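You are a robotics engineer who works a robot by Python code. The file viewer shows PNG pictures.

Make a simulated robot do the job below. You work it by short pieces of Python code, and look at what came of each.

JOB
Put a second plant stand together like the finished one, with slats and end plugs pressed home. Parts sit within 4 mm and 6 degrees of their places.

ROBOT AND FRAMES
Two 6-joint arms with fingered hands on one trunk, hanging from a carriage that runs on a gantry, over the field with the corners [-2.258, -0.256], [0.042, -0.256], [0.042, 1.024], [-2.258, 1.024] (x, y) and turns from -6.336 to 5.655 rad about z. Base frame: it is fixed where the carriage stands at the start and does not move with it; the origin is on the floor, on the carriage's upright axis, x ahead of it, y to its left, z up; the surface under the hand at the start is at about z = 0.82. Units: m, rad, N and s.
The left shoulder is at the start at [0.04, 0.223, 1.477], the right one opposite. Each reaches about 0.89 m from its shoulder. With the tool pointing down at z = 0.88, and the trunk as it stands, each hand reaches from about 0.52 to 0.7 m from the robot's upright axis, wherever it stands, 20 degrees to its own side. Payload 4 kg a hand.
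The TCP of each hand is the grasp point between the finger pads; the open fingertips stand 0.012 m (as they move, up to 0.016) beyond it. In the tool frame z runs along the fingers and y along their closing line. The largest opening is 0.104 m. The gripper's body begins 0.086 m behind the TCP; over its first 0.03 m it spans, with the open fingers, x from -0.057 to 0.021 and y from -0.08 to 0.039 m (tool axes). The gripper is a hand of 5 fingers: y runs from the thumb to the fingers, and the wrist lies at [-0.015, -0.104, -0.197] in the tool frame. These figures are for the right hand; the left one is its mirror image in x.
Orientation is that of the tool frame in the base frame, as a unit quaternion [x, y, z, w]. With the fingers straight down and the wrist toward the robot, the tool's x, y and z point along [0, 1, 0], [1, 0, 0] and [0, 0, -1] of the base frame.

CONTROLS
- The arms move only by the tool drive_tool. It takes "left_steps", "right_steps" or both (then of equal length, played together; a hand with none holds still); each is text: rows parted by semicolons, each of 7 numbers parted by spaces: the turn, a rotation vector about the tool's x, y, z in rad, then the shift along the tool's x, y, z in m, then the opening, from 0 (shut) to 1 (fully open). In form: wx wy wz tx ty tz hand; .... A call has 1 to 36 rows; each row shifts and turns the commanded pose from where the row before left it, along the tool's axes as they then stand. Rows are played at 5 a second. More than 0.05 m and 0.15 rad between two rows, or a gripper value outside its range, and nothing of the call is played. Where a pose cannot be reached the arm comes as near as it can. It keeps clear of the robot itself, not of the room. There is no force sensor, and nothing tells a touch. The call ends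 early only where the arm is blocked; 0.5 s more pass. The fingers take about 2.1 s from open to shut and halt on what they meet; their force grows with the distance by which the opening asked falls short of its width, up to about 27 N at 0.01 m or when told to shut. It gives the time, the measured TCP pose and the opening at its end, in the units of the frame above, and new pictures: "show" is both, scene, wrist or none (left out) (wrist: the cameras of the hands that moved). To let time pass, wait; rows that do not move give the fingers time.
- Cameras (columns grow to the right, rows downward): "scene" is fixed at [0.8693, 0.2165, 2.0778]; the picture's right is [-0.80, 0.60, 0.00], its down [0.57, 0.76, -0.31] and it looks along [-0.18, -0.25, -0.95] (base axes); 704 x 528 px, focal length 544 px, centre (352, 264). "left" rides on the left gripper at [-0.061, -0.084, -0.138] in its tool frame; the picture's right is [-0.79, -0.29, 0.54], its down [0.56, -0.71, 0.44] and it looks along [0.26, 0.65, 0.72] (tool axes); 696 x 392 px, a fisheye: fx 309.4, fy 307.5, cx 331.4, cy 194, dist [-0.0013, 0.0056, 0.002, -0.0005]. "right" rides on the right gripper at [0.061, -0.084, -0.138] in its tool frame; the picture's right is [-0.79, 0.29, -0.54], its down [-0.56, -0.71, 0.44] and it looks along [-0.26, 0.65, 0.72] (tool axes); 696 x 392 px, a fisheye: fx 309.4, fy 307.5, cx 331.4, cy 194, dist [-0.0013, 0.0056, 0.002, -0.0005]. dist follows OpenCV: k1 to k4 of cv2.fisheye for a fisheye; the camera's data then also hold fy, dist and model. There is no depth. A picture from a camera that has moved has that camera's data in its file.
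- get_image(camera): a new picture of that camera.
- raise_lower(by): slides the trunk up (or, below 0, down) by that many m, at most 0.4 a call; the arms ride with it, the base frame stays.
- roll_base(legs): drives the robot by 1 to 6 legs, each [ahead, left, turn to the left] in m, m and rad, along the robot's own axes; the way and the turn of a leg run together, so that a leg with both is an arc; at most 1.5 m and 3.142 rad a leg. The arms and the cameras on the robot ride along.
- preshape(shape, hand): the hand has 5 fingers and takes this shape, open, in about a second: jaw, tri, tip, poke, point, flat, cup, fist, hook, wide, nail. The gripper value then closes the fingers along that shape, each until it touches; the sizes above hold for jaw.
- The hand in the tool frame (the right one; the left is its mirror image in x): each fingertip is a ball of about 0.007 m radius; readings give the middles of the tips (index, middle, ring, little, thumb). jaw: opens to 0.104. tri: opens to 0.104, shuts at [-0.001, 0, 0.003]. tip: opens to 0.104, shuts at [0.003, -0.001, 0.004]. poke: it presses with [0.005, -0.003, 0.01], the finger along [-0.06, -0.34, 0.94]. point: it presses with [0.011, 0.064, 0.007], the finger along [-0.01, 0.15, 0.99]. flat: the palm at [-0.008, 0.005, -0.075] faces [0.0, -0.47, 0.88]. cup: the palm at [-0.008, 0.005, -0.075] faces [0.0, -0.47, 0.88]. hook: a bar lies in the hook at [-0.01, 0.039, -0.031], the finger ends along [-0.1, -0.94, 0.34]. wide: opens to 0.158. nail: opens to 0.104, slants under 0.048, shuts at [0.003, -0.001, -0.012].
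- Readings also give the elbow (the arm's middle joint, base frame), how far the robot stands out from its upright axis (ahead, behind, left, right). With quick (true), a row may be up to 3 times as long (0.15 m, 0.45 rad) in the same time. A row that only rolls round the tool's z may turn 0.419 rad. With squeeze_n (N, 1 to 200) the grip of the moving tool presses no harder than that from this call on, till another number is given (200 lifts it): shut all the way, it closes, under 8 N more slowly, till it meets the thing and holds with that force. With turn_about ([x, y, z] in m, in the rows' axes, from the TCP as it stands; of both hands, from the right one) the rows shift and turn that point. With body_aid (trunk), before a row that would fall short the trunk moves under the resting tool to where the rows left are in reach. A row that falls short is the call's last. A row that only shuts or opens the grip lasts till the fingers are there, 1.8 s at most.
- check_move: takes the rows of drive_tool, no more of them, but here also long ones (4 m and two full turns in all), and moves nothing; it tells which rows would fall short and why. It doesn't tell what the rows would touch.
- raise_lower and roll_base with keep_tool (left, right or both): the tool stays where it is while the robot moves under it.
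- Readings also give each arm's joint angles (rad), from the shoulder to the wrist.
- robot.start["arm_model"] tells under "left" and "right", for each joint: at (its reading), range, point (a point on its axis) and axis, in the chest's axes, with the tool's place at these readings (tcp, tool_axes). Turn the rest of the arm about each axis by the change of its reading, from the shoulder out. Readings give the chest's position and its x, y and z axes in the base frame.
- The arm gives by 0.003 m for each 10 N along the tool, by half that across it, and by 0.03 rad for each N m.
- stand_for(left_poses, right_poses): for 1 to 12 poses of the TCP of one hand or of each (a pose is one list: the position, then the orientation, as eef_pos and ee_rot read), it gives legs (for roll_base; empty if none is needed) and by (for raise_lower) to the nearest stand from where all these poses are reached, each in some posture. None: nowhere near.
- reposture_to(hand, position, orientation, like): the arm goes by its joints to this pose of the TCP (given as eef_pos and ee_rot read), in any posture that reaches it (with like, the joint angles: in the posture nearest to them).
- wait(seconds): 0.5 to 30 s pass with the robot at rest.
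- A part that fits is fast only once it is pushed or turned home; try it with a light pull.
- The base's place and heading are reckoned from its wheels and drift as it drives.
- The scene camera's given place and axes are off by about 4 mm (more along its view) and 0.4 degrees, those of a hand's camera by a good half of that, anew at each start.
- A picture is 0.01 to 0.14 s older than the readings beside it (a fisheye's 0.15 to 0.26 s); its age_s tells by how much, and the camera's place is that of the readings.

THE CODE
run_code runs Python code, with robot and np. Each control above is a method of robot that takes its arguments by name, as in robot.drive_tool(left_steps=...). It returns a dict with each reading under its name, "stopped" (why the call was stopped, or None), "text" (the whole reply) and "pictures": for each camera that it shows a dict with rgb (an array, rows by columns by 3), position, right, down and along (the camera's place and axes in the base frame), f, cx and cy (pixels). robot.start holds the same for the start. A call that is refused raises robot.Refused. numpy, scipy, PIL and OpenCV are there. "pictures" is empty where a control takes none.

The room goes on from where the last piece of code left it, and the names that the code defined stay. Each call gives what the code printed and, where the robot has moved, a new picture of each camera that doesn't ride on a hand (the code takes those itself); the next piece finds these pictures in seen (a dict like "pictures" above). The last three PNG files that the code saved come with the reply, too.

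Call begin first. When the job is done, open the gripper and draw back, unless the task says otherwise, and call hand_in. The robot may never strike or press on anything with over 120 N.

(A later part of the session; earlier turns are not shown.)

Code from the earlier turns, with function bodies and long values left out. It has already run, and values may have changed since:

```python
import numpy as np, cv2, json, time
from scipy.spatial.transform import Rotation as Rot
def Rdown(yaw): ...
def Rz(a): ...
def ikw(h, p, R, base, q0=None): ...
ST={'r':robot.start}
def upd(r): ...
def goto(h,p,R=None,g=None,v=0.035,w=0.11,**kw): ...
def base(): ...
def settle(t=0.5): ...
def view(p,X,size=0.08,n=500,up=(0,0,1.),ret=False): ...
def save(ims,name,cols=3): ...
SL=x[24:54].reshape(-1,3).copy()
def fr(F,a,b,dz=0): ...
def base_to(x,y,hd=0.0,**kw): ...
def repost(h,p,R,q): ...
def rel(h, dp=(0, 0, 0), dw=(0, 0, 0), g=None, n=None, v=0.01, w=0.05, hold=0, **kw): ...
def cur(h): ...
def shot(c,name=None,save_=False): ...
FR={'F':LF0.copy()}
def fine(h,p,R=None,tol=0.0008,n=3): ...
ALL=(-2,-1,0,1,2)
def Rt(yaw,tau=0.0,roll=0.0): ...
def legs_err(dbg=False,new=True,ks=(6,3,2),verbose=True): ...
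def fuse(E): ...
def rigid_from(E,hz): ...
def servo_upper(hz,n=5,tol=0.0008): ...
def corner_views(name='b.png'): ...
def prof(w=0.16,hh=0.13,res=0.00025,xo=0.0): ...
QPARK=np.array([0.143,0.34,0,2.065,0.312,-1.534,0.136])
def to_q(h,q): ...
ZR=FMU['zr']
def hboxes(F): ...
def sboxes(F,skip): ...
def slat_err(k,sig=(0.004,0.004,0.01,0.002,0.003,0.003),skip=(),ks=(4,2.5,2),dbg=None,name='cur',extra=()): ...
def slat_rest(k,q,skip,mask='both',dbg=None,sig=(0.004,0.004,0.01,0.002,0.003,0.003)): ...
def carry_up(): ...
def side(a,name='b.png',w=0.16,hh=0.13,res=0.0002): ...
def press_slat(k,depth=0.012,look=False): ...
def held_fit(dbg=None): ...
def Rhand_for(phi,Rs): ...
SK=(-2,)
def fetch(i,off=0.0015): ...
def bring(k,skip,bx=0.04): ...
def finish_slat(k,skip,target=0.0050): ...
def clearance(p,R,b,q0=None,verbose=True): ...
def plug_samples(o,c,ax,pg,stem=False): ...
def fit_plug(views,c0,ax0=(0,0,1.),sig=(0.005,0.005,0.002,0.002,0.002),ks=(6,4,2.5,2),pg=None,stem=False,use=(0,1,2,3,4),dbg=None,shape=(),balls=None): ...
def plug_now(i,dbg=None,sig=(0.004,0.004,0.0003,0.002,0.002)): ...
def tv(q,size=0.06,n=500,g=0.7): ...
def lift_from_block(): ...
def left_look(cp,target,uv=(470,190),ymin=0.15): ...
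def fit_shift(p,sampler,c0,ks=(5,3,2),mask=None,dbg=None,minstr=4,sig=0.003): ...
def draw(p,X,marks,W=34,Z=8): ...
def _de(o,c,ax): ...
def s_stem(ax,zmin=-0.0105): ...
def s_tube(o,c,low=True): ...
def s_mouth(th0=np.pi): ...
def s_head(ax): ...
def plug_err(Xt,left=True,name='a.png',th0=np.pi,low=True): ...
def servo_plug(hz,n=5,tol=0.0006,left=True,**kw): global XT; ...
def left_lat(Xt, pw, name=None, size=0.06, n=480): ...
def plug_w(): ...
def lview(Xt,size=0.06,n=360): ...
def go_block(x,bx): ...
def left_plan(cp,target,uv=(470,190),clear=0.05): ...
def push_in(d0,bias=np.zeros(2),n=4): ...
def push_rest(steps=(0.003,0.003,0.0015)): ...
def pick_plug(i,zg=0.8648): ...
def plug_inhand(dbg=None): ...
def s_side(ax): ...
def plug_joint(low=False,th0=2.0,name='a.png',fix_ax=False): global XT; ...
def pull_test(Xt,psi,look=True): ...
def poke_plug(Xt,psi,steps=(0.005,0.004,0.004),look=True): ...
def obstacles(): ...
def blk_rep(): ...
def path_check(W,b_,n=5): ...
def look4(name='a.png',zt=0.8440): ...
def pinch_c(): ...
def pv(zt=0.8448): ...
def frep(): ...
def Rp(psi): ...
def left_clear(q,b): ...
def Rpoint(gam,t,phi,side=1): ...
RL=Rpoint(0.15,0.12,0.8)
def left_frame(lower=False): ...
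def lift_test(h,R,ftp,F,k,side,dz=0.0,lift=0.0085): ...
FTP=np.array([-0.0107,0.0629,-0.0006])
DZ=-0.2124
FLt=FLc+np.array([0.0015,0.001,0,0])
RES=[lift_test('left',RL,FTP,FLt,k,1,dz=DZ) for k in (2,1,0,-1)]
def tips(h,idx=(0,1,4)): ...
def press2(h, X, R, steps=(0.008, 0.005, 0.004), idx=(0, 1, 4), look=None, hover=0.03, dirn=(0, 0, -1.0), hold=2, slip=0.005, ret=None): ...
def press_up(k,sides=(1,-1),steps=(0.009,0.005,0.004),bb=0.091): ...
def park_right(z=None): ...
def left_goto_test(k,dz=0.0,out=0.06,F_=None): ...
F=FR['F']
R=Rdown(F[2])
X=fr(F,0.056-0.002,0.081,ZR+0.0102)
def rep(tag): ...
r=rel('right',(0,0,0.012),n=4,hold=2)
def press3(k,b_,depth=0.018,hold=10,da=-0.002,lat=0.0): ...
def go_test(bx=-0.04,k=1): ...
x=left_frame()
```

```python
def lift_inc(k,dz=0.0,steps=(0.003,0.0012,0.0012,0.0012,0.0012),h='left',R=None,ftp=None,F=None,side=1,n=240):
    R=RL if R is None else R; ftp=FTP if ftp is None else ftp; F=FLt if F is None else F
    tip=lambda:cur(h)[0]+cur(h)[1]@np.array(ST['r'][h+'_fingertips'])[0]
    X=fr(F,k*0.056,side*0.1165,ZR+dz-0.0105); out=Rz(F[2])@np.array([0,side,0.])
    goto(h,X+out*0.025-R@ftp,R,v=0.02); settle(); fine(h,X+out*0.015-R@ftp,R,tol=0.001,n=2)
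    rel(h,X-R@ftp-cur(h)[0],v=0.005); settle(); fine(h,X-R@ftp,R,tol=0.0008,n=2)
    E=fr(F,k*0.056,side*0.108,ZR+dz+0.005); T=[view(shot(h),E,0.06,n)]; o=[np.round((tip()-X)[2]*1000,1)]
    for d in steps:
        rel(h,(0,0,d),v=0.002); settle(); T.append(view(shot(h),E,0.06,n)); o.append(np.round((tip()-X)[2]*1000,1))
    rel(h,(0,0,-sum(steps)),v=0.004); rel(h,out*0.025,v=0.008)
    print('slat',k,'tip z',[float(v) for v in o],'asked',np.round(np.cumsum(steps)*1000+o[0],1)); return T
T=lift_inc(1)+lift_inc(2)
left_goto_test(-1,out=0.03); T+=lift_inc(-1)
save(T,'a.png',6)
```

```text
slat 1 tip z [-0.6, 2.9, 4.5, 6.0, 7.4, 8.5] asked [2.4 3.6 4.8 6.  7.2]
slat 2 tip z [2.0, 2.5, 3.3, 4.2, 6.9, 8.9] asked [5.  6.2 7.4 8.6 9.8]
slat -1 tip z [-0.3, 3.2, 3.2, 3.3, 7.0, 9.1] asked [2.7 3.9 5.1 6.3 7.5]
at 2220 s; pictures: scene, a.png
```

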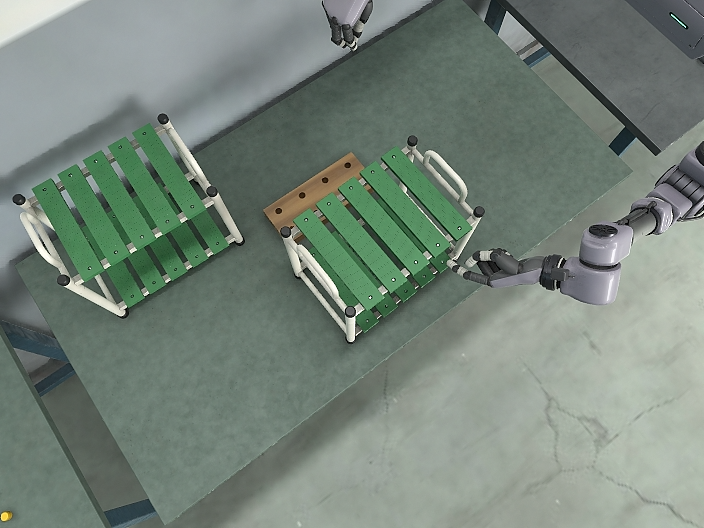

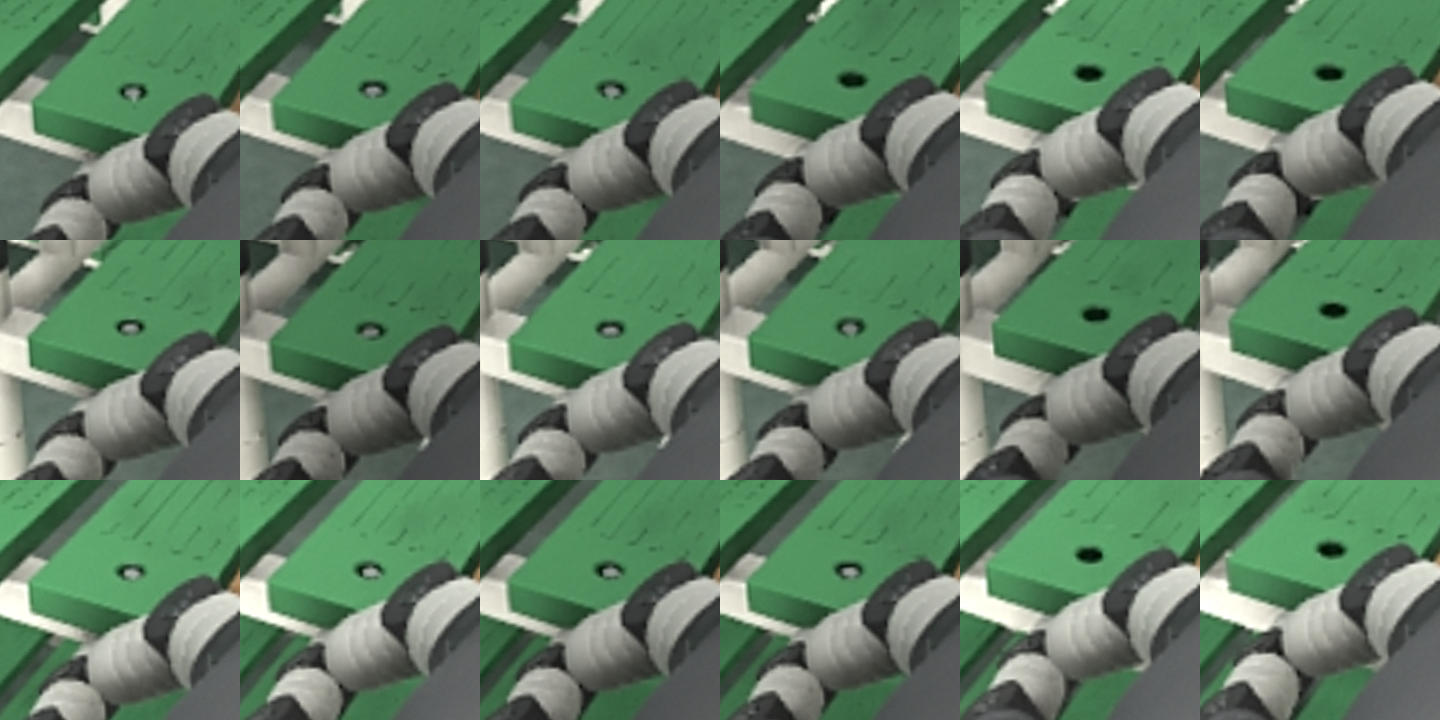

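```python
T=lift_inc(-1,steps=(0.003,0.001,0.001,0.001,0.001))
left_goto_test(1,out=0.03)
T+=lift_inc(1,steps=(0.003,0.001,0.001,0.001,0.001))
save(T,'a.png',6)
```

```text
slat -1 tip z [2.5, 4.8, 4.8, 7.0, 7.8, 9.2] asked [5.5 6.5 7.5 8.5 9.5]
slat 1 tip z [0.7, 2.6, 3.9, 5.4, 6.9, 7.2] asked [3.7 4.7 5.7 6.7 7.7]
at 2249 s; pictures: scene, a.png
```

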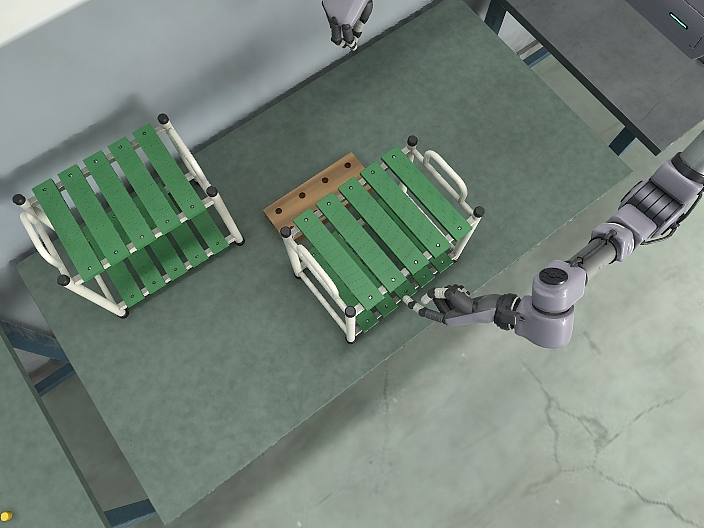

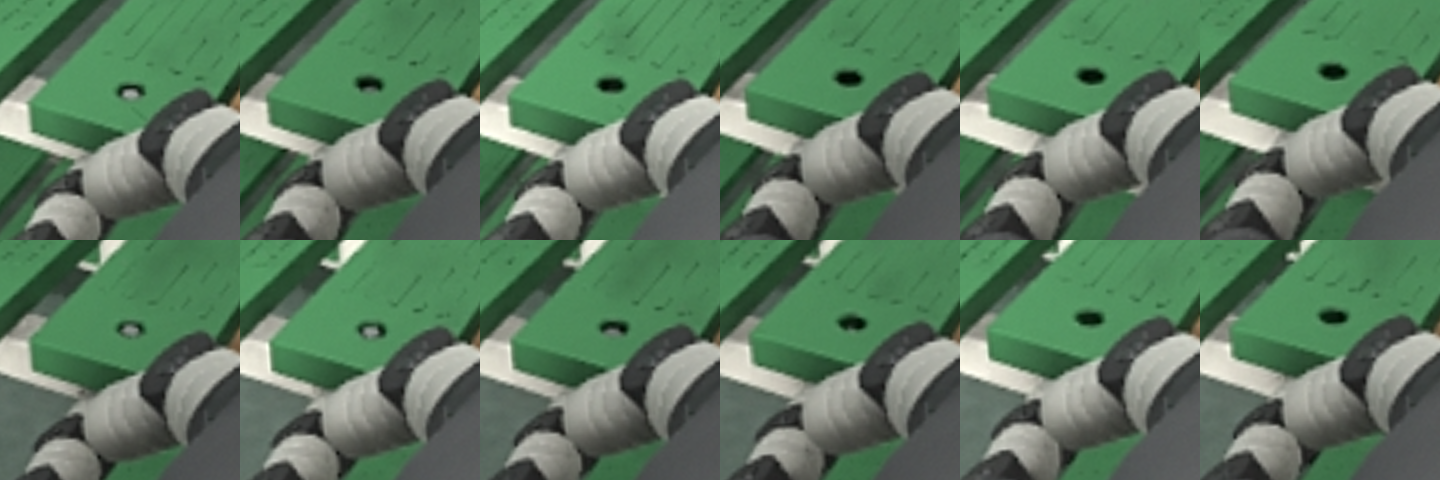

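```python
def go_press(bx=0.04):
    rel('left',(0,0.10,0.0),v=0.02)
    upd(robot.raise_lower(by=1.50-base()[3])); assert cur('right')[0][2]>1.22
    base_to(bx,0.275,0.0)
def over(k,b_):
    F=FR['F']; goto('right',fr(F,k*0.056,b_,ZR+0.0102+0.10),Rdown(F[2]),v=0.025)
go_press()
over(1,0.08); press3(1,0.082,hold=4)
over(-1,-0.08); press3(-1,-0.087,hold=4)
over(2,-0.087); press3(2,-0.087,depth=0.021,hold=4); over(2,0.085); press3(2,0.083,depth=0.021,hold=4)
go_test(k=2)
ST7=(0.0035,)+(0.0008,)*7
T=lift_inc(2,steps=ST7,n=160)+lift_inc(1,steps=ST7,n=160)
left_goto_test(-1,out=0.03); T+=lift_inc(-1,steps=ST7,n=160)
save(T,'a.png',9)
```

```text
slat 1 b 0.082 lag [ 5.5  1.4 17.7] tips [[7.3, 8.4, 7.6], [7.9, -8.2, 7.9], [2.6, -0.6, 8.8]]
slat -1 b -0.087 lag [ 6.2  0.5 17.9] tips [[8.8, 6.3, 7.4], [8.8, -9.1, 8.2], [2.7, -1.4, 9.4]]
slat 2 b -0.087 lag [ 6.9 -2.5 20.8] tips [[7.8, 3.8, 7.0], [9.0, -12.1, 7.4], [3.1, -4.4, 8.7]]
slat 2 b 0.083 lag [ 6.3 -0.4 21.8] tips [[7.3, 5.6, 8.4], [8.5, -10.1, 8.4], [3.4, -2.4, 8.8]]
goto off by [ 0.0029 -0.0002 -0.0009] 0.006168935307269361
slat 2 tip z [1.7, 3.6, 3.8, 5.2, 6.0, 6.2, 8.5, 9.7, 11.6] asked [ 5.2  6.   6.8  7.6  8.4  9.2 10.  10.8]
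slat 1 tip z [0.6, 2.7, 4.0, 6.4, 5.7, 6.4, 7.1, 7.2, 7.6] asked [4.1 4.9 5.7 6.5 7.3 8.1 8.9 9.7]
slat -1 tip z [0.8, 1.9, 6.8, 6.4, 6.5, 7.2, 9.4, 10.1, 9.6] asked [4.3 5.1 5.9 6.7 7.5 8.3 9.1 9.9]
at 2364 s; pictures: scene, a.png
```

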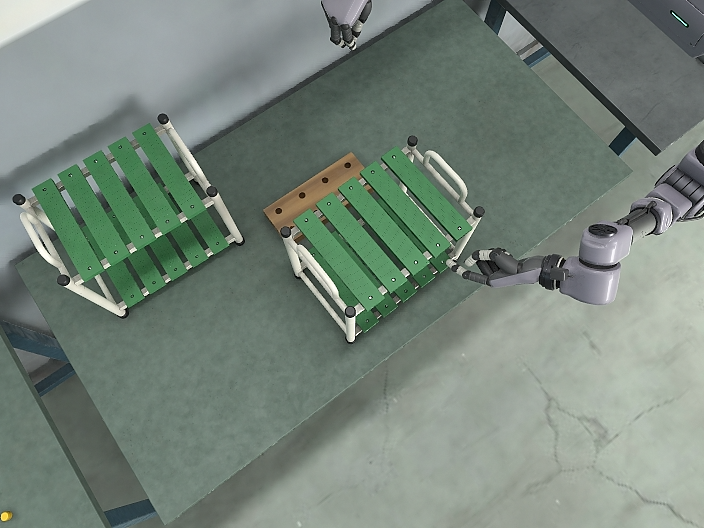

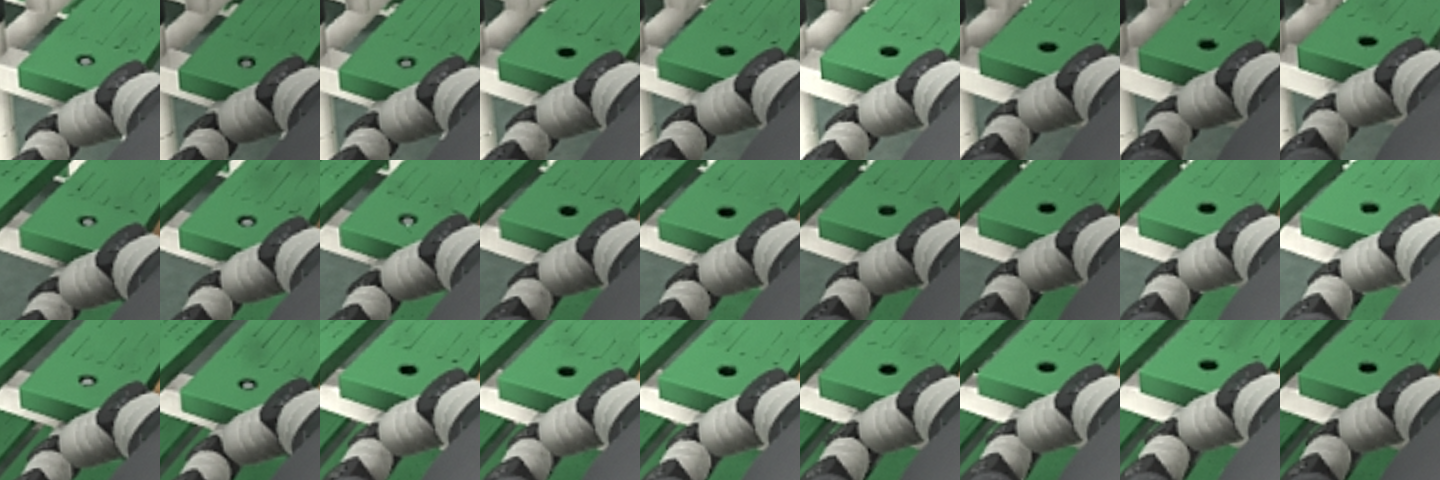

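```python
left_goto_test(0,out=0.03)
T=lift_inc(0,steps=(0.0035,)+(0.001,)*8,n=280)
save(T,'a.png',5)
print(np.round(ST['r']['left_fingertips'],4))
```

```text
slat 0 tip z [2.1, 3.3, 3.9, 4.3, 6.2, 5.7, 6.3, 7.9, 8.5, 10.3] asked [ 5.6  6.6  7.6  8.6  9.6 10.6 11.6 12.6 13.6]
[[-0.0114  0.0627  0.0004]
 [ 0.0103 -0.0074 -0.0566]
 [ 0.0265 -0.0096 -0.0628]
 [ 0.0414 -0.0107 -0.0671]
 [-0.0176  0.0313 -0.0268]]
at 2383 s; pictures: scene, a.png
```

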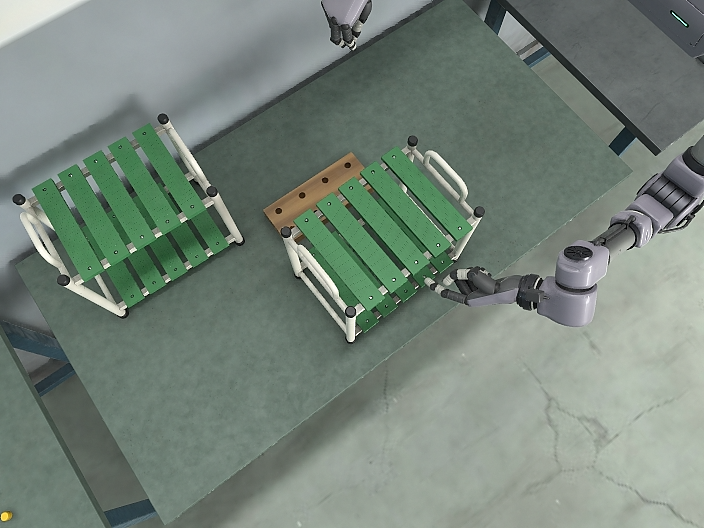

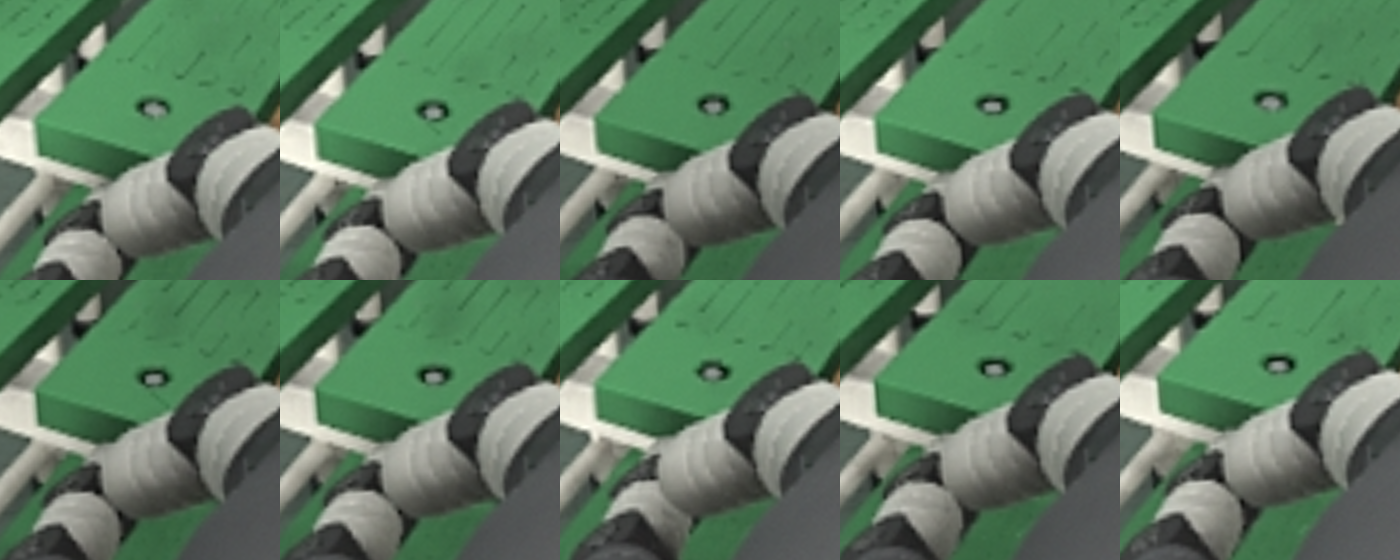

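```python
def jviews():
    ql=shot('left'); qs=shot('right'); T=[]
    for a in (0.16,-0.16):
        for z,sz in ((-0.045,0.07),(-0.235,0.12)):
            T.append(view(ql,fr(FLt,a,0.1,z),sz,300))
    return T,ql,qs
X=fr(FLt,0,0.1165,ZR-0.0105); out=Rz(FLt[2])@np.array([0,1,0.])
goto('left',X+out*0.015-RL@FTP,RL,v=0.01); settle(); rel('left',X-RL@FTP-cur('left')[0],v=0.005); settle(); fine('left',X-RL@FTP,RL,n=2)
T0,ql0,qr0=jviews()
rel('left',(0,0,0.0125),v=0.001); settle()
T1,ql1,qr1=jviews()
rel('left',(0,0,-0.0125),v=0.0015); rel('left',out*0.025,v=0.008)
save(T0+T1,'a.png',4)
save([cv2.resize(q['rgb'],None,fx=1.5,fy=1.5,interpolation=cv2.INTER_CUBIC) for q in (ql0,ql1)],'b.png',1)
```

```text
at 2395 s; pictures: scene, a.png, b.png
```

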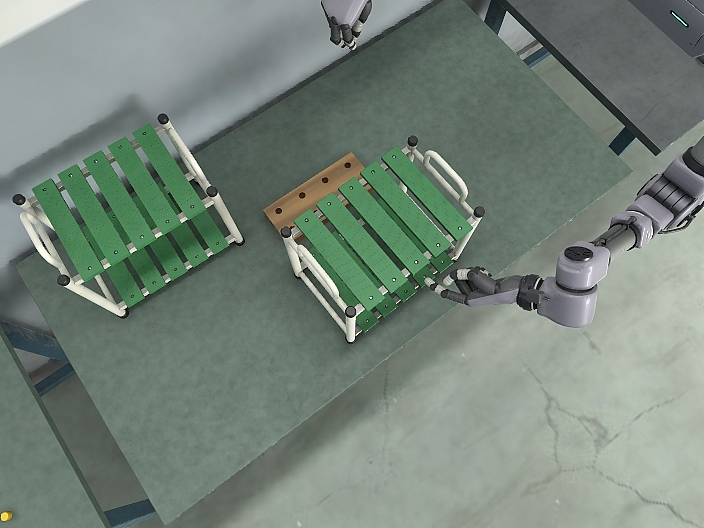

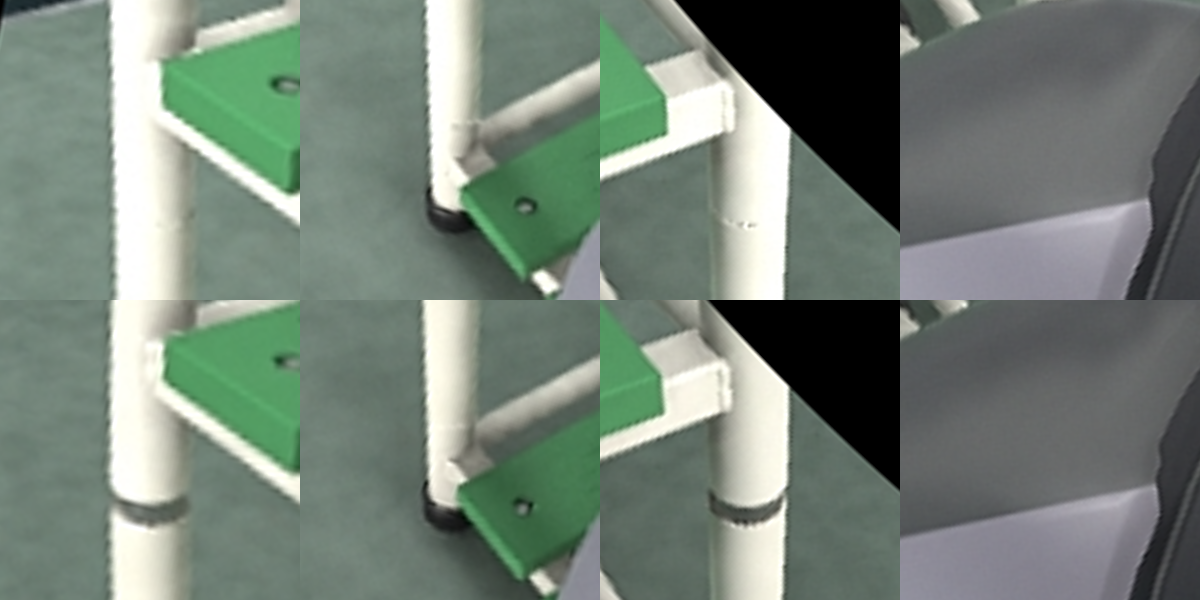

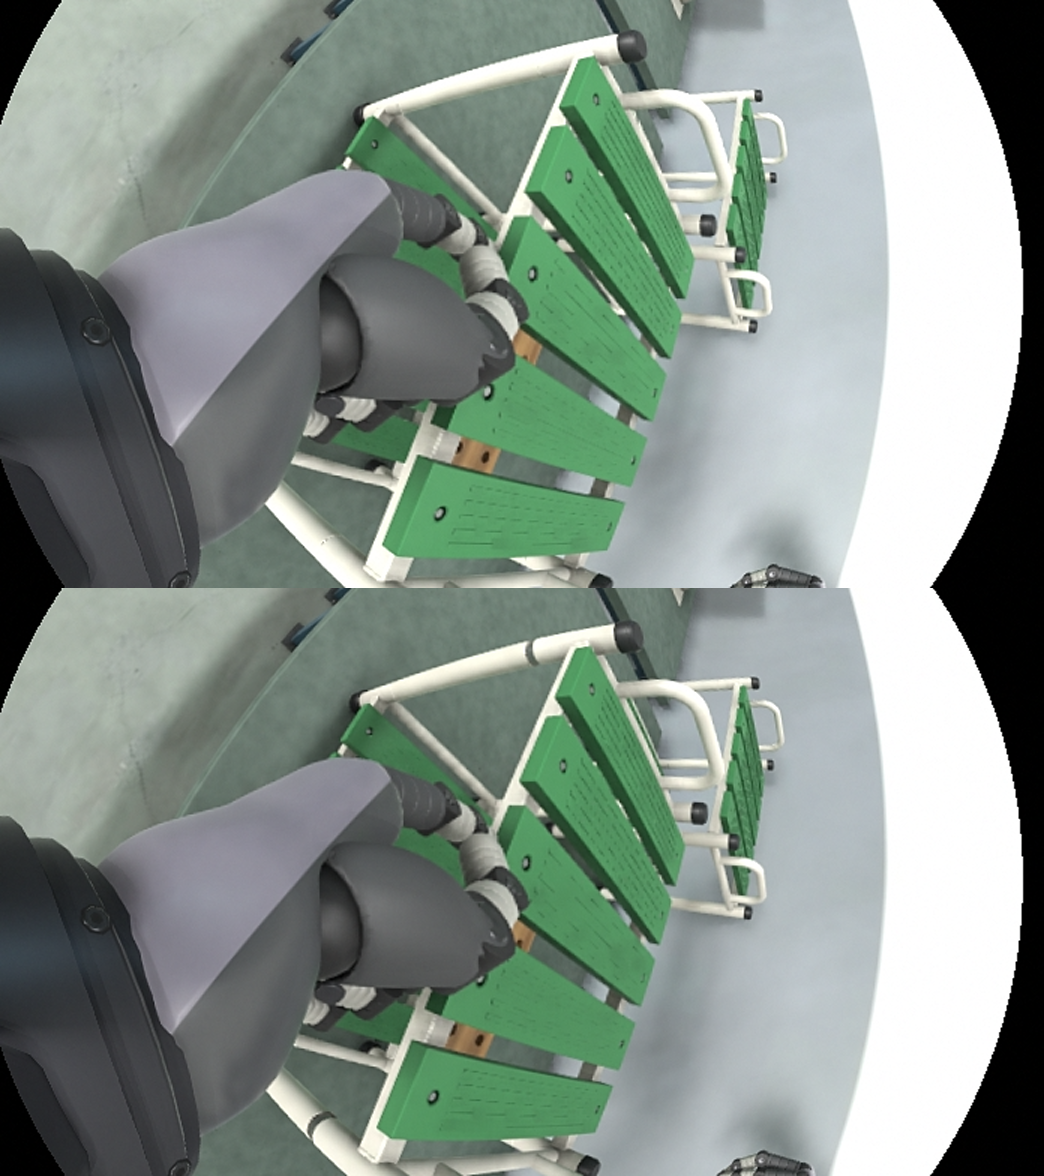

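```python
T2,ql2,_=jviews(); save(T2[:3],'a.png',3)
for by in (0.05,0.08,0.11):
    b=(-0.04,by,0,1.47)
    X=fr(FLt,0,0.1165,ZR-0.0105)
    q,err,marg,sv,pts=ikw('left',X-RL@FTP,RL,b,np.array(ST['r']['left_joint angles'])); print(by,'L',np.round(q,2),round(err,4),round(marg,2),round(sv,3))
    for psi in (0.3,0.6):
        X=fr(FR['F'],0.056,-0.02,ZR+0.0102)
        q,err,marg,sv,pts=ikw('right',X+[0,0,0.01],Rdown(psi),b,np.array(ST['r']['right_joint angles'])); print('   R',psi,np.round(q,2),round(err,4),round(marg,2),round(sv,3),np.round(pts[2],2))
```

```text
0.05 L [ 0.26 -0.21  0.    1.64  0.74 -1.27  1.21] 0.0 0.19 0.108
   R 0.3 [ 0.69 -0.22  0.    1.23 -0.04 -1.29 -0.22] 0.0 0.18 0.119 [ 0.24 -0.1   1.23]
   R 0.6 [ 0.74 -0.15  0.    1.18  0.2  -1.37 -0.51] 0.0 0.25 0.109 [ 0.25 -0.12  1.24]
0.08 L [ 0.26 -0.29  0.    1.62  0.67 -1.26  1.19] 0.0 0.11 0.109
   R 0.3 [ 0.69 -0.16  0.    1.25  0.02 -1.31 -0.24] 0.0 0.24 0.121 [ 0.24 -0.09  1.23]
   R 0.6 [ 0.74 -0.09  0.    1.2   0.26 -1.38 -0.53] 0.0 0.31 0.108 [ 0.25 -0.11  1.24]
0.11 L [ 0.27 -0.36  0.    1.58  0.6  -1.23  1.17] 0.0 0.04 0.109
   R 0.3 [ 0.69 -0.09  0.    1.26  0.09 -1.33 -0.26] 0.0 0.31 0.121 [ 0.24 -0.08  1.22]
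   R 0.6 [ 0.74 -0.03  0.    1.2   0.32 -1.4  -0.55] 0.0 0.37 0.107 [ 0.25 -0.1   1.24]
at 2395 s; pictures: a.png
```

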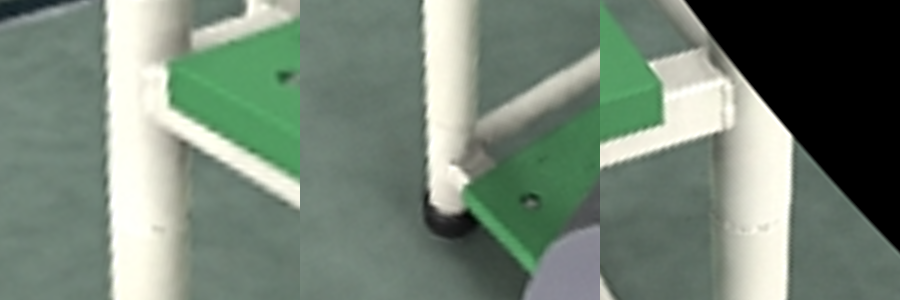

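```python
rel('left',(0,0.02,0),v=0.01)
base_to(-0.04,0.0,0.0); print(base(),cur('right')[0])
F=FR['F']; R=Rdown(0.7); X=fr(F,0.056-0.002,-0.035,ZR+0.0102)
p=cur('right')[0]; goto('right',(X[0]-0.02,-0.25,1.20),R,v=0.02); goto('right',np.r_[X[:2],1.19],R,v=0.02)
goto('right',X+[0,0,0.035],R,v=0.02); settle(); fine('right',X+[0,0,0.021],R,tol=0.001)
p0=cur('right')[0]; dR=X+[0,0,0.0105-0.014]-p0
rel('right',dR,n=6,hold=2); print('lag',np.round((cur('right')[0]-p0-dR)*1000,1))
try:
    T=lift_inc(0,steps=(0.0035,)+(0.001,)*8,n=280)
finally:
    rel('right',-dR,n=4); rel('right',(0,0,0.08),v=0.02)
save(T,'a.png',5)
```

```text
(-0.0403, 0.0004, np.float64(-0.002699993439028698), 1.4391) [ 0.4311 -0.3313  1.1971]
lag [ 4.8  1.4 15.2]
slat 0 tip z [-0.2, 3.3, 4.7, 4.2, 4.6, 6.0, 9.9, 9.2, 8.5, 11.3] asked [ 3.3  4.3  5.3  6.3  7.3  8.3  9.3 10.3 11.3]
at 2431 s; pictures: scene, a.png
```

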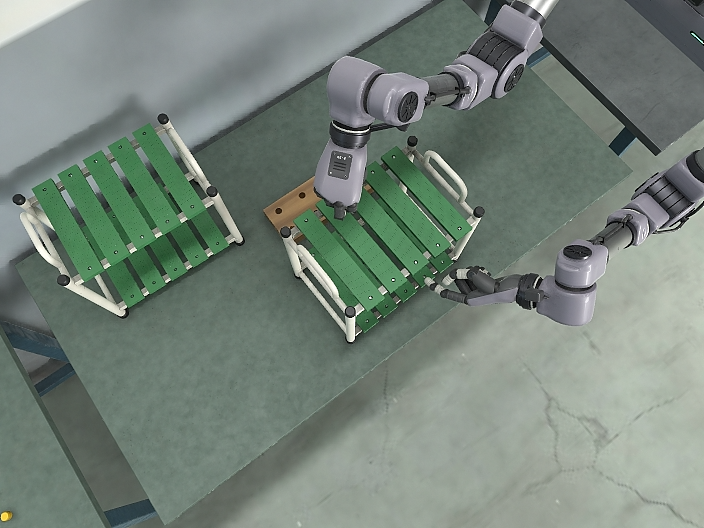

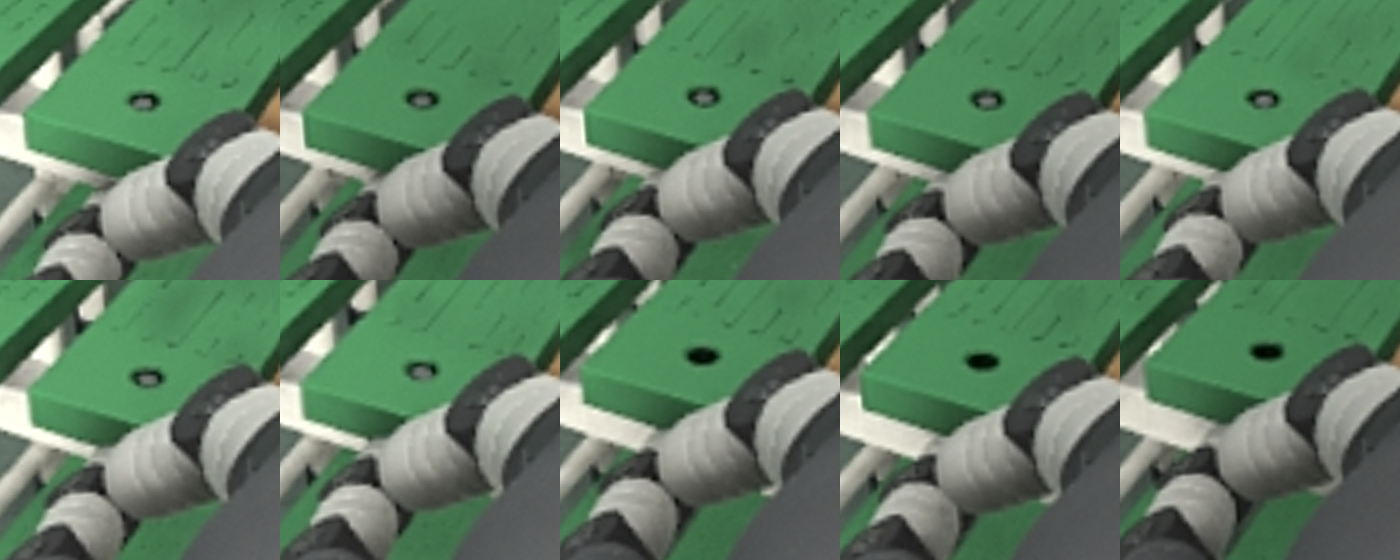

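```python
def pressR(k,b_,R,depth=0.016,hold=3,da=-0.002):
    X=fr(FR['F'],k*0.056+da,b_,ZR+0.0102)
    goto('right',X+[0,0,0.085],R,v=0.02); goto('right',X+[0,0,0.035],R,v=0.02); settle(); fine('right',X+[0,0,0.021],R,tol=0.001)
    p0=cur('right')[0]; d=X+[0,0,0.0105-depth]-p0
    rel('right',d,n=6,hold=hold); print('slat',k,'b',b_,'lag',np.round((cur('right')[0]-p0-d)*1000,1))
    rel('right',-d,n=4); rel('right',(0,0,0.064),v=0.02)
pressR(0,-0.085,Rdown(0.7))
T=lift_inc(0,steps=(0.0035,)+(0.001,)*6,n=280)
save(T,'a.png',4)
```

```text
slat 0 b -0.085 lag [ 4.6 -0.2 16.3]
slat 0 tip z [-1.2, 2.8, 4.1, 3.8, 5.0, 6.8, 7.0, 6.6] asked [2.3 3.3 4.3 5.3 6.3 7.3 8.3]
at 2458 s; pictures: scene, a.png
```

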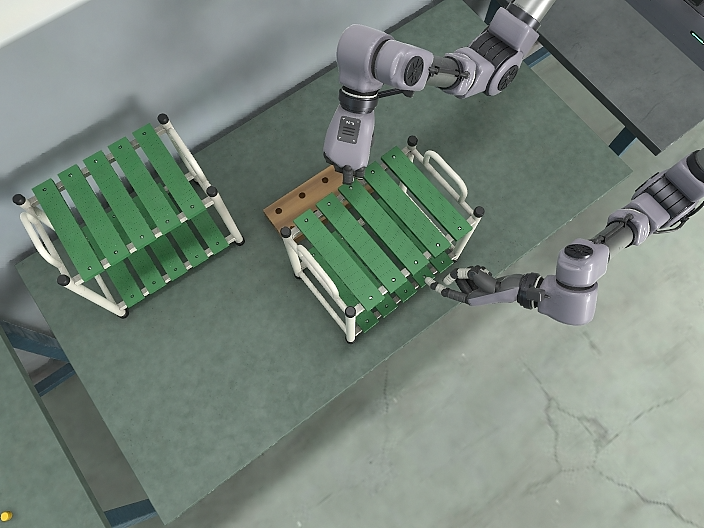

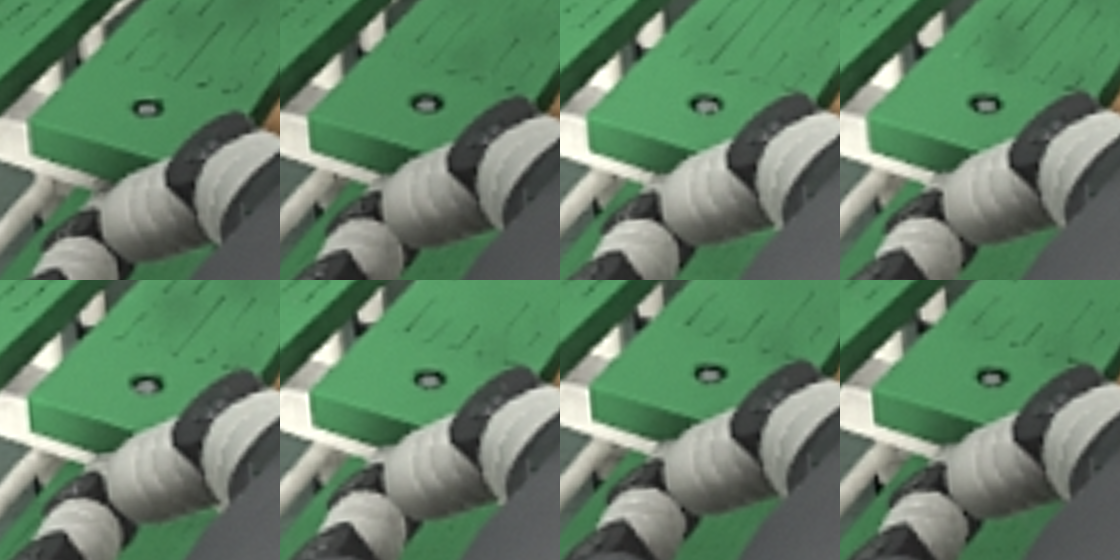

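```python
rel('left',(0,0.10,0),v=0.02)
FLo=np.array([FR['F'][0],FR['F'][1],FR['F'][2],FR['F'][3]+DZ]); print(FLo, fr(FLo,0,0,ZR+0.0102))
TOFF=np.array([-0.0015,0.001,0.0035])
def low_pose(k,b_,da,psi,tau,roll):
    R=Rt(psi,tau,roll); X=fr(FLo,k*0.056+da,b_,ZR+0.0102)
    return X+[0,0,0.007]-R@TOFF,R,X
import itertools
q0=np.array([0.3,0.6,0,1.3,1.2,-1.4,-1.0])
for k in (-2,-1,0,1,2):
    res=[]
    for psi,tau,roll,bx in itertools.product((1.0,1.3,1.6),(0.15,0.3),(-0.3,-0.15,0,0.15,0.3),(-0.06,0.04)):
        p,R,X=low_pose(k,-0.088,-0.006 if k==2 else 0,psi,tau,roll); b=(bx,0.0,0,1.38)
        q,err,marg,d=clearance(p,R,b,q0,verbose=False)
        if err<1e-3 and marg>0.15:
            d2=clearance(p+[0,0,0.02],R,b,q,verbose=False)[3]
            res.append((round(min(d,d2)*1000,1),psi,tau,roll,bx,round(marg,2),np.round(q,2).tolist()))
    res.sort(key=lambda t:-(min(t[0],18)-25*np.hypot(t[2],t[3])))
    print(k); [print('  ',r) for r in res[:4]]
```

```text
[ 0.5828 -0.0676  0.035   0.8868] [ 0.5828 -0.0676  0.882 ]
-2
   (np.float64(19.5), 1.6, 0.15, 0, -0.06, np.float64(0.29), [0.51, 0.06, 0.0, 1.22, 0.86, -1.72, -1.49])
   (np.float64(19.5), 1.6, 0.15, 0, 0.04, np.float64(0.21), [0.19, 0.08, 0.0, 1.7, 0.91, -1.8, -1.35])
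   (np.float64(23.9), 1.3, 0.15, 0.15, -0.06, np.float64(0.38), [0.47, 0.07, 0.0, 1.27, 0.87, -1.63, -1.18])
   (np.float64(23.9), 1.3, 0.15, 0.15, 0.04, np.float64(0.31), [0.15, 0.1, 0.0, 1.72, 0.92, -1.7, -1.06])
-1
   (np.float64(20.4), 1.3, 0.15, 0, -0.06, np.float64(0.45), [0.58, 0.04, 0.0, 1.11, 0.81, -1.48, -1.31])
   (np.float64(20.4), 1.3, 0.15, 0, 0.04, np.float64(0.42), [0.24, 0.06, 0.0, 1.63, 0.82, -1.59, -1.17])
   (np.float64(20.2), 1.6, 0.15, 0, -0.06, np.float64(0.41), [0.77, 0.04, 0.0, 0.77, 0.82, -1.59, -1.63])
   (np.float64(20.2), 1.6, 0.15, 0, 0.04, np.float64(0.24), [0.36, 0.06, 0.0, 1.46, 0.88, -1.77, -1.42])
0
   (np.float64(20.4), 1.3, 0.15, 0, -0.06, np.float64(0.44), [0.92, 0.04, 0.0, 0.5, 0.83, -1.29, -1.52])
   (np.float64(20.4), 1.3, 0.15, 0, 0.04, np.float64(0.45), [0.41, 0.05, 0.0, 1.37, 0.81, -1.54, -1.23])
   (np.float64(20.2), 1.6, 0.15, 0, 0.04, np.float64(0.31), [0.56, 0.05, 0.0, 1.15, 0.84, -1.7, -1.51])
   (np.float64(26.6), 1.3, 0.15, 0.15, 0.04, np.float64(0.39), [0.52, 0.06, 0.0, 1.2, 0.86, -1.61, -1.2])
1
   (np.float64(18.4), 1.3, 0.15, 0, 0.04, np.float64(0.44), [0.62, 0.04, 0.0, 1.03, 0.8, -1.45, -1.33])
   (np.float64(20.2), 1.6, 0.15, 0, 0.04, np.float64(0.43), [0.87, 0.03, 0.0, 0.59, 0.82, -1.53, -1.69])
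   (np.float64(21.2), 1.3, 0.15, 0.15, 0.04, np.float64(0.45), [0.79, 0.05, 0.0, 0.73, 0.84, -1.48, -1.35])
   (np.float64(17.8), 1.6, 0.15, -0.15, 0.04, np.float64(0.44), [0.67, 0.04, 0.0, 0.95, 0.83, -1.53, -1.66])
2
   (np.float64(7.8), 1.6, 0.15, -0.3, 0.04, np.float64(0.44), [0.79, 0.04, 0.0, 0.72, 0.86, -1.34, -1.84])
   (np.float64(6.0), 1.3, 0.3, -0.3, 0.04, np.float64(0.46), [0.58, 0.06, 0.0, 1.04, 0.95, -1.17, -1.56])
   (np.float64(3.0), 1.3, 0.15, -0.3, 0.04, np.float64(0.4), [0.59, -0.0, 0.0, 1.07, 0.72, -1.2, -1.49])
   (np.float64(5.0), 1.6, 0.3, -0.3, 0.04, np.float64(0.32), [0.95, 0.09, 0.0, 0.35, 1.08, -1.29, -2.05])
at 2460 s; pictures: scene
```

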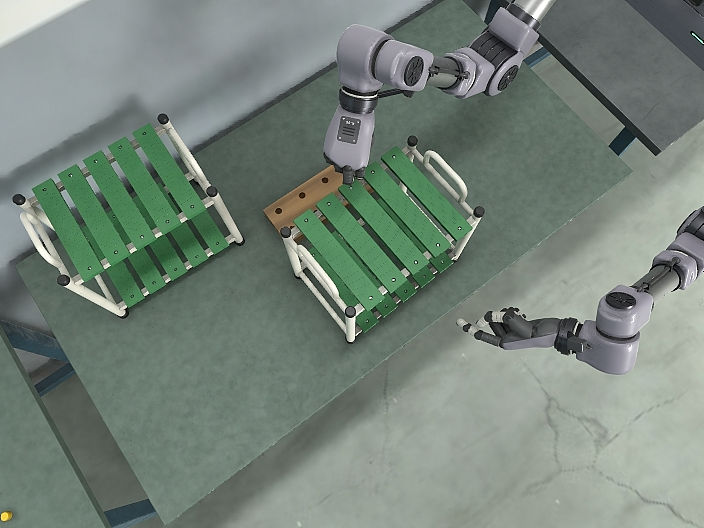

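```python
b=(0.0,0.0,0,1.38); OUT=Rz(FLo[2])@np.array([0,-1.,0])
for tau,roll,da,psi in ((0.15,-0.4,-0.008,1.6),(0.25,-0.4,-0.008,1.6),(0.2,-0.45,-0.008,1.6),(0.2,-0.4,-0.008,1.75),(0.2,-0.35,-0.010,1.7)):
    p,R,X=low_pose(2,-0.088,da,psi,tau,roll); print(tau,roll,da,psi); clearance(p,R,(0.04,0.0,0,1.38),q0)
print('paths')
p,R,X=low_pose(0,-0.088,0,1.45,0.2,0)
pc,Rc=cur('right')
W=[(pc,Rc),(np.array([0.58,-0.27,1.18]),R)]; path_check(W,(-0.04,0,0,1.44))
W=[(np.array([0.62,-0.27,1.12]),R),(p+OUT*0.10+[0,0,0.03],R),(p+[0,0,0.02],R),(p,R)]; path_check(W,b)
for k in (-2,-1,1):
    p,R,X=low_pose(k,-0.088,0,1.45,0.2,0); print(k); clearance(p+[0,0,0.02],R,b,q0)
```

```text
0.15 -0.4 -0.008 1.6
  err 0.0000 marg 0.44 sv 0.065 q [ 0.67  0.04  0.    0.92  0.87 -1.31 -1.84] elbow [ 0.32 -0.24  1.13] [('little', 15, 7), ('little2', 16, 7), ('fore', 17, 4)]
0.25 -0.4 -0.008 1.6
  err 0.0000 marg 0.48 sv 0.053 q [ 0.7   0.08  0.    0.84  1.01 -1.3  -1.89] elbow [ 0.32 -0.25  1.14] [('little', 13, 7), ('little2', 16, 7), ('ring', 28, 7)]
0.2 -0.45 -0.008 1.6
  err 0.0000 marg 0.46 sv 0.067 q [ 0.64  0.06  0.    0.95  0.95 -1.28 -1.87] elbow [ 0.31 -0.24  1.12] [('little', 17, 7), ('little2', 19, 7), ('fore', 27, 4)]
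0.2 -0.4 -0.008 1.75
  err 0.0000 marg 0.47 sv 0.026 q [ 0.85  0.07  0.    0.58  0.98 -1.36 -2.08] elbow [ 0.36 -0.25  1.18] [('little2', 14, 7), ('little', 17, 7), ('palm2', 28, 7)]
0.2 -0.35 -0.01 1.7
  err 0.0000 marg 0.46 sv 0.029 q [ 0.84  0.06  0.    0.62  0.96 -1.36 -2.  ] elbow [ 0.36 -0.24  1.17] [('little2', 13, 7), ('little', 15, 7), ('palm2', 26, 7)]
paths
  err 0.0000 marg 0.08 sv 0.076 q [ 0.92  0.3   0.    1.16  1.13 -1.92 -1.17] elbow [ 0.28 -0.33  1.27] [('mid', 125, 2), ('idx', 131, 2), ('ring', 134, 2)]
   min clearance 0.106
  err 0.0000 marg 0.37 sv 0.056 q [ 0.72  0.24  0.    0.92  1.03 -1.64 -1.53] elbow [ 0.28 -0.31  1.15] [('palm2', 63, 2), ('mid', 78, 0), ('idx', 84, 0)]
   min clearance 0.034
  err 0.0000 marg 0.42 sv 0.077 q [ 0.63  0.07  0.    1.07  0.9  -1.59 -1.41] elbow [ 0.27 -0.25  1.12] [('palm', 26, 2), ('flange', 28, 2), ('palm2', 35, 3)]
   min clearance 0.026
  err 0.0000 marg 0.46 sv 0.068 q [ 0.65  0.06  0.    0.98  0.89 -1.54 -1.47] elbow [ 0.27 -0.24  1.12] [('fore', 36, 4), ('ring', 37, 0), ('mid', 39, 0)]
   min clearance 0.026
-2
  err 0.0000 marg 0.31 sv 0.124 q [ 0.25  0.11  0.    1.66  0.96 -1.7  -1.23] elbow [ 0.15 -0.26  1.06] [('palm', 16, 4), ('palm2', 21, 4), ('thumb', 27, 4)]
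-1
  err 0.0000 marg 0.34 sv 0.109 q [ 0.42  0.09  0.    1.41  0.93 -1.66 -1.31] elbow [ 0.21 -0.25  1.08] [('palm', 26, 2), ('flange', 28, 2), ('palm2', 35, 3)]
1
  err 0.0042 marg 0.30 sv 0.000 q [ 1.02  0.05  0.    0.34  0.89 -1.37 -1.68] elbow [ 0.35 -0.24  1.23] [('palm', 26, 2), ('flange', 28, 2), ('palm2', 35, 3)]
at 2460 s; pictures: none, as the robot has not moved
```

```python
goto('right',(0.58,-0.29,1.17),Rdown(0.8),v=0.02)
upd(robot.raise_lower(by=1.38-base()[3])); base_to(0.0,0.0,0.0); print(base(),cur('right')[0],cur('left')[0])
p,R,X=low_pose(0,-0.088,0,1.45,0.2,0)
path_check([cur('right'),(np.array([0.60,-0.28,1.0]),R),(p+OUT*0.05+[0,0,0.025],R)],base())
goto('right',(0.60,-0.28,1.0),R,v=0.02); goto('right',p+OUT*0.05+[0,0,0.025],R,v=0.015)
pl=cur('left')[0]; goto('left',(0.62,0.22,0.96),RL,v=0.02); settle()
ql=shot('left','cl'); print(ql['position'])
save([view(ql,X+[0,0,0.12],0.42,700),view(shot('right'),X+[0,0,0.0],0.2,700)],'a.png',2)
```

```text
(-0.0011, -0.0004, np.float64(-0.002699993439028698), 1.381) [ 0.6195 -0.2905  1.1098] [0.5667 0.1664 1.0516]
  err 0.0000 marg 0.24 sv 0.065 q [ 0.78  0.3   0.    1.03  1.09 -1.77 -1.4 ] elbow [ 0.29 -0.33  1.17] [('mid', 56, 2), ('idx', 63, 2), ('palm2', 66, 2)]
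   min clearance 0.054
  err 0.0000 marg 0.39 sv 0.067 q [ 0.67  0.15  0.    1.    0.97 -1.61 -1.47] elbow [ 0.27 -0.28  1.13] [('palm2', 35, 2), ('palm', 50, 2), ('ring', 63, 0)]
   min clearance 0.029
[0.595  0.3571 1.0627]
at 2470 s; pictures: scene, a.png
```

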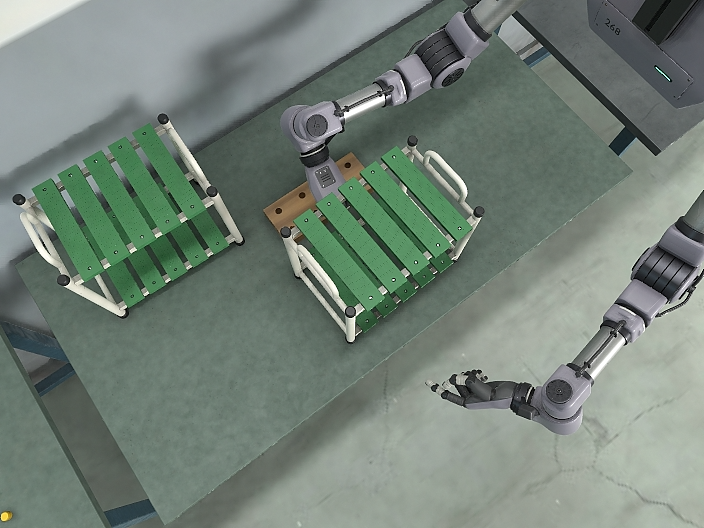

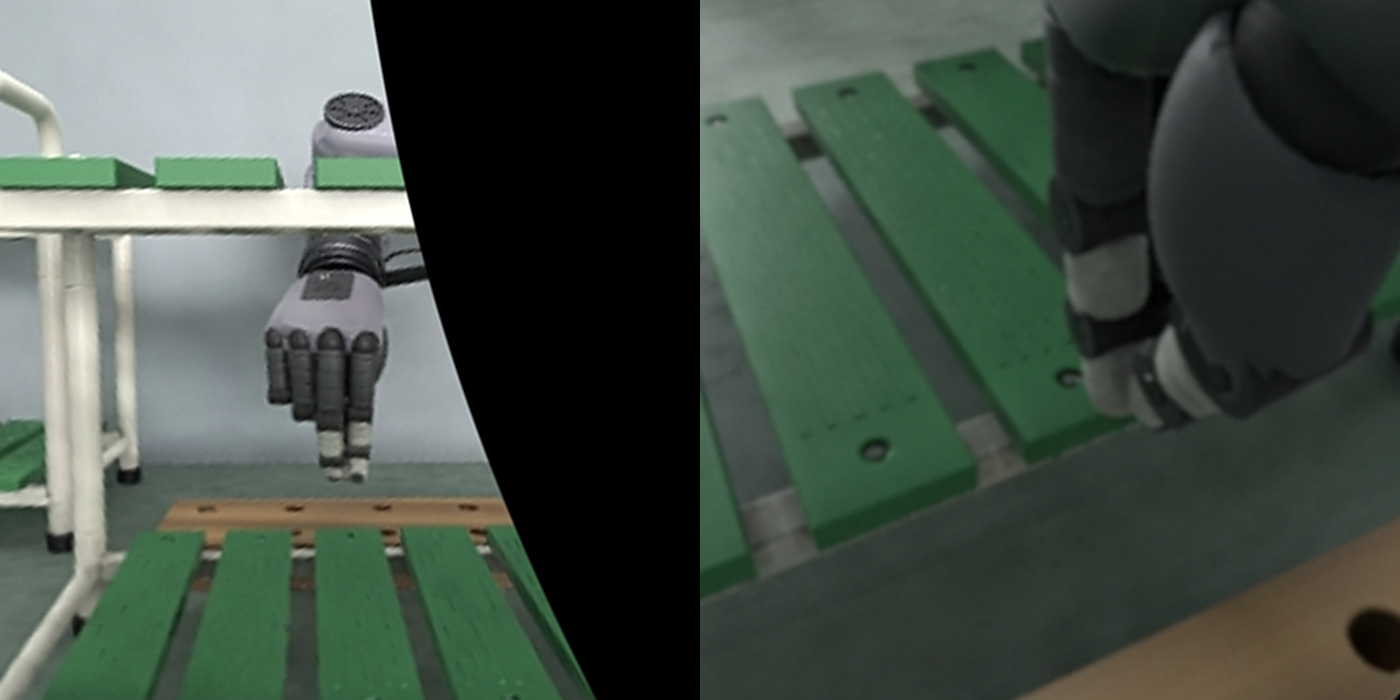

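```python
def press_low(k,psi=1.45,tau=0.2,roll=0.0,da=-0.002,b_=-0.087,depth=0.015,h='right',leave=True,cam='left'):
    p,R,X=low_pose(k,b_,da,psi,tau,roll)
    goto(h,p+OUT*0.05+[0,0,0.025],R,v=0.015); goto(h,p+[0,0,0.018],R,v=0.01); settle(); fine(h,p+[0,0,0.011],R,tol=0.001)
    f0=np.array(ST['r'][h+'_fingertips'])[[0,1,4]]
    p0=cur(h)[0]; d=p-[0,0,depth]-p0
    rel(h,d,n=7,hold=3); lag=cur(h)[0]-p0-d
    print('low',k,'lag',np.round(lag*1000,1),'tips',np.round((tips(h)-X)*1000,1).tolist(),'fingers',np.round((np.array(ST['r'][h+'_fingertips'])[[0,1,4]]-f0)*1000,1).tolist())
    im=view(shot(cam),X+[0,0,0.05],0.2,450)
    rel(h,-d,n=4); rel(h,(0,0,0.008),v=0.01)
    if leave: rel(h,OUT*0.05,v=0.012)
    return im
T=[press_low(0)]
save(T,'a.png')
```

```text
low 0 lag [ 1.7 -3.6 14.4] tips [[-5.6, 0.0, 7.8], [9.9, -3.2, 7.3], [-0.3, -5.4, 8.4]] fingers [[0.6, 1.8, -0.6], [0.0, 0.0, 0.0], [1.9, 3.3, 0.4]]
at 2481 s; pictures: scene, a.png
```

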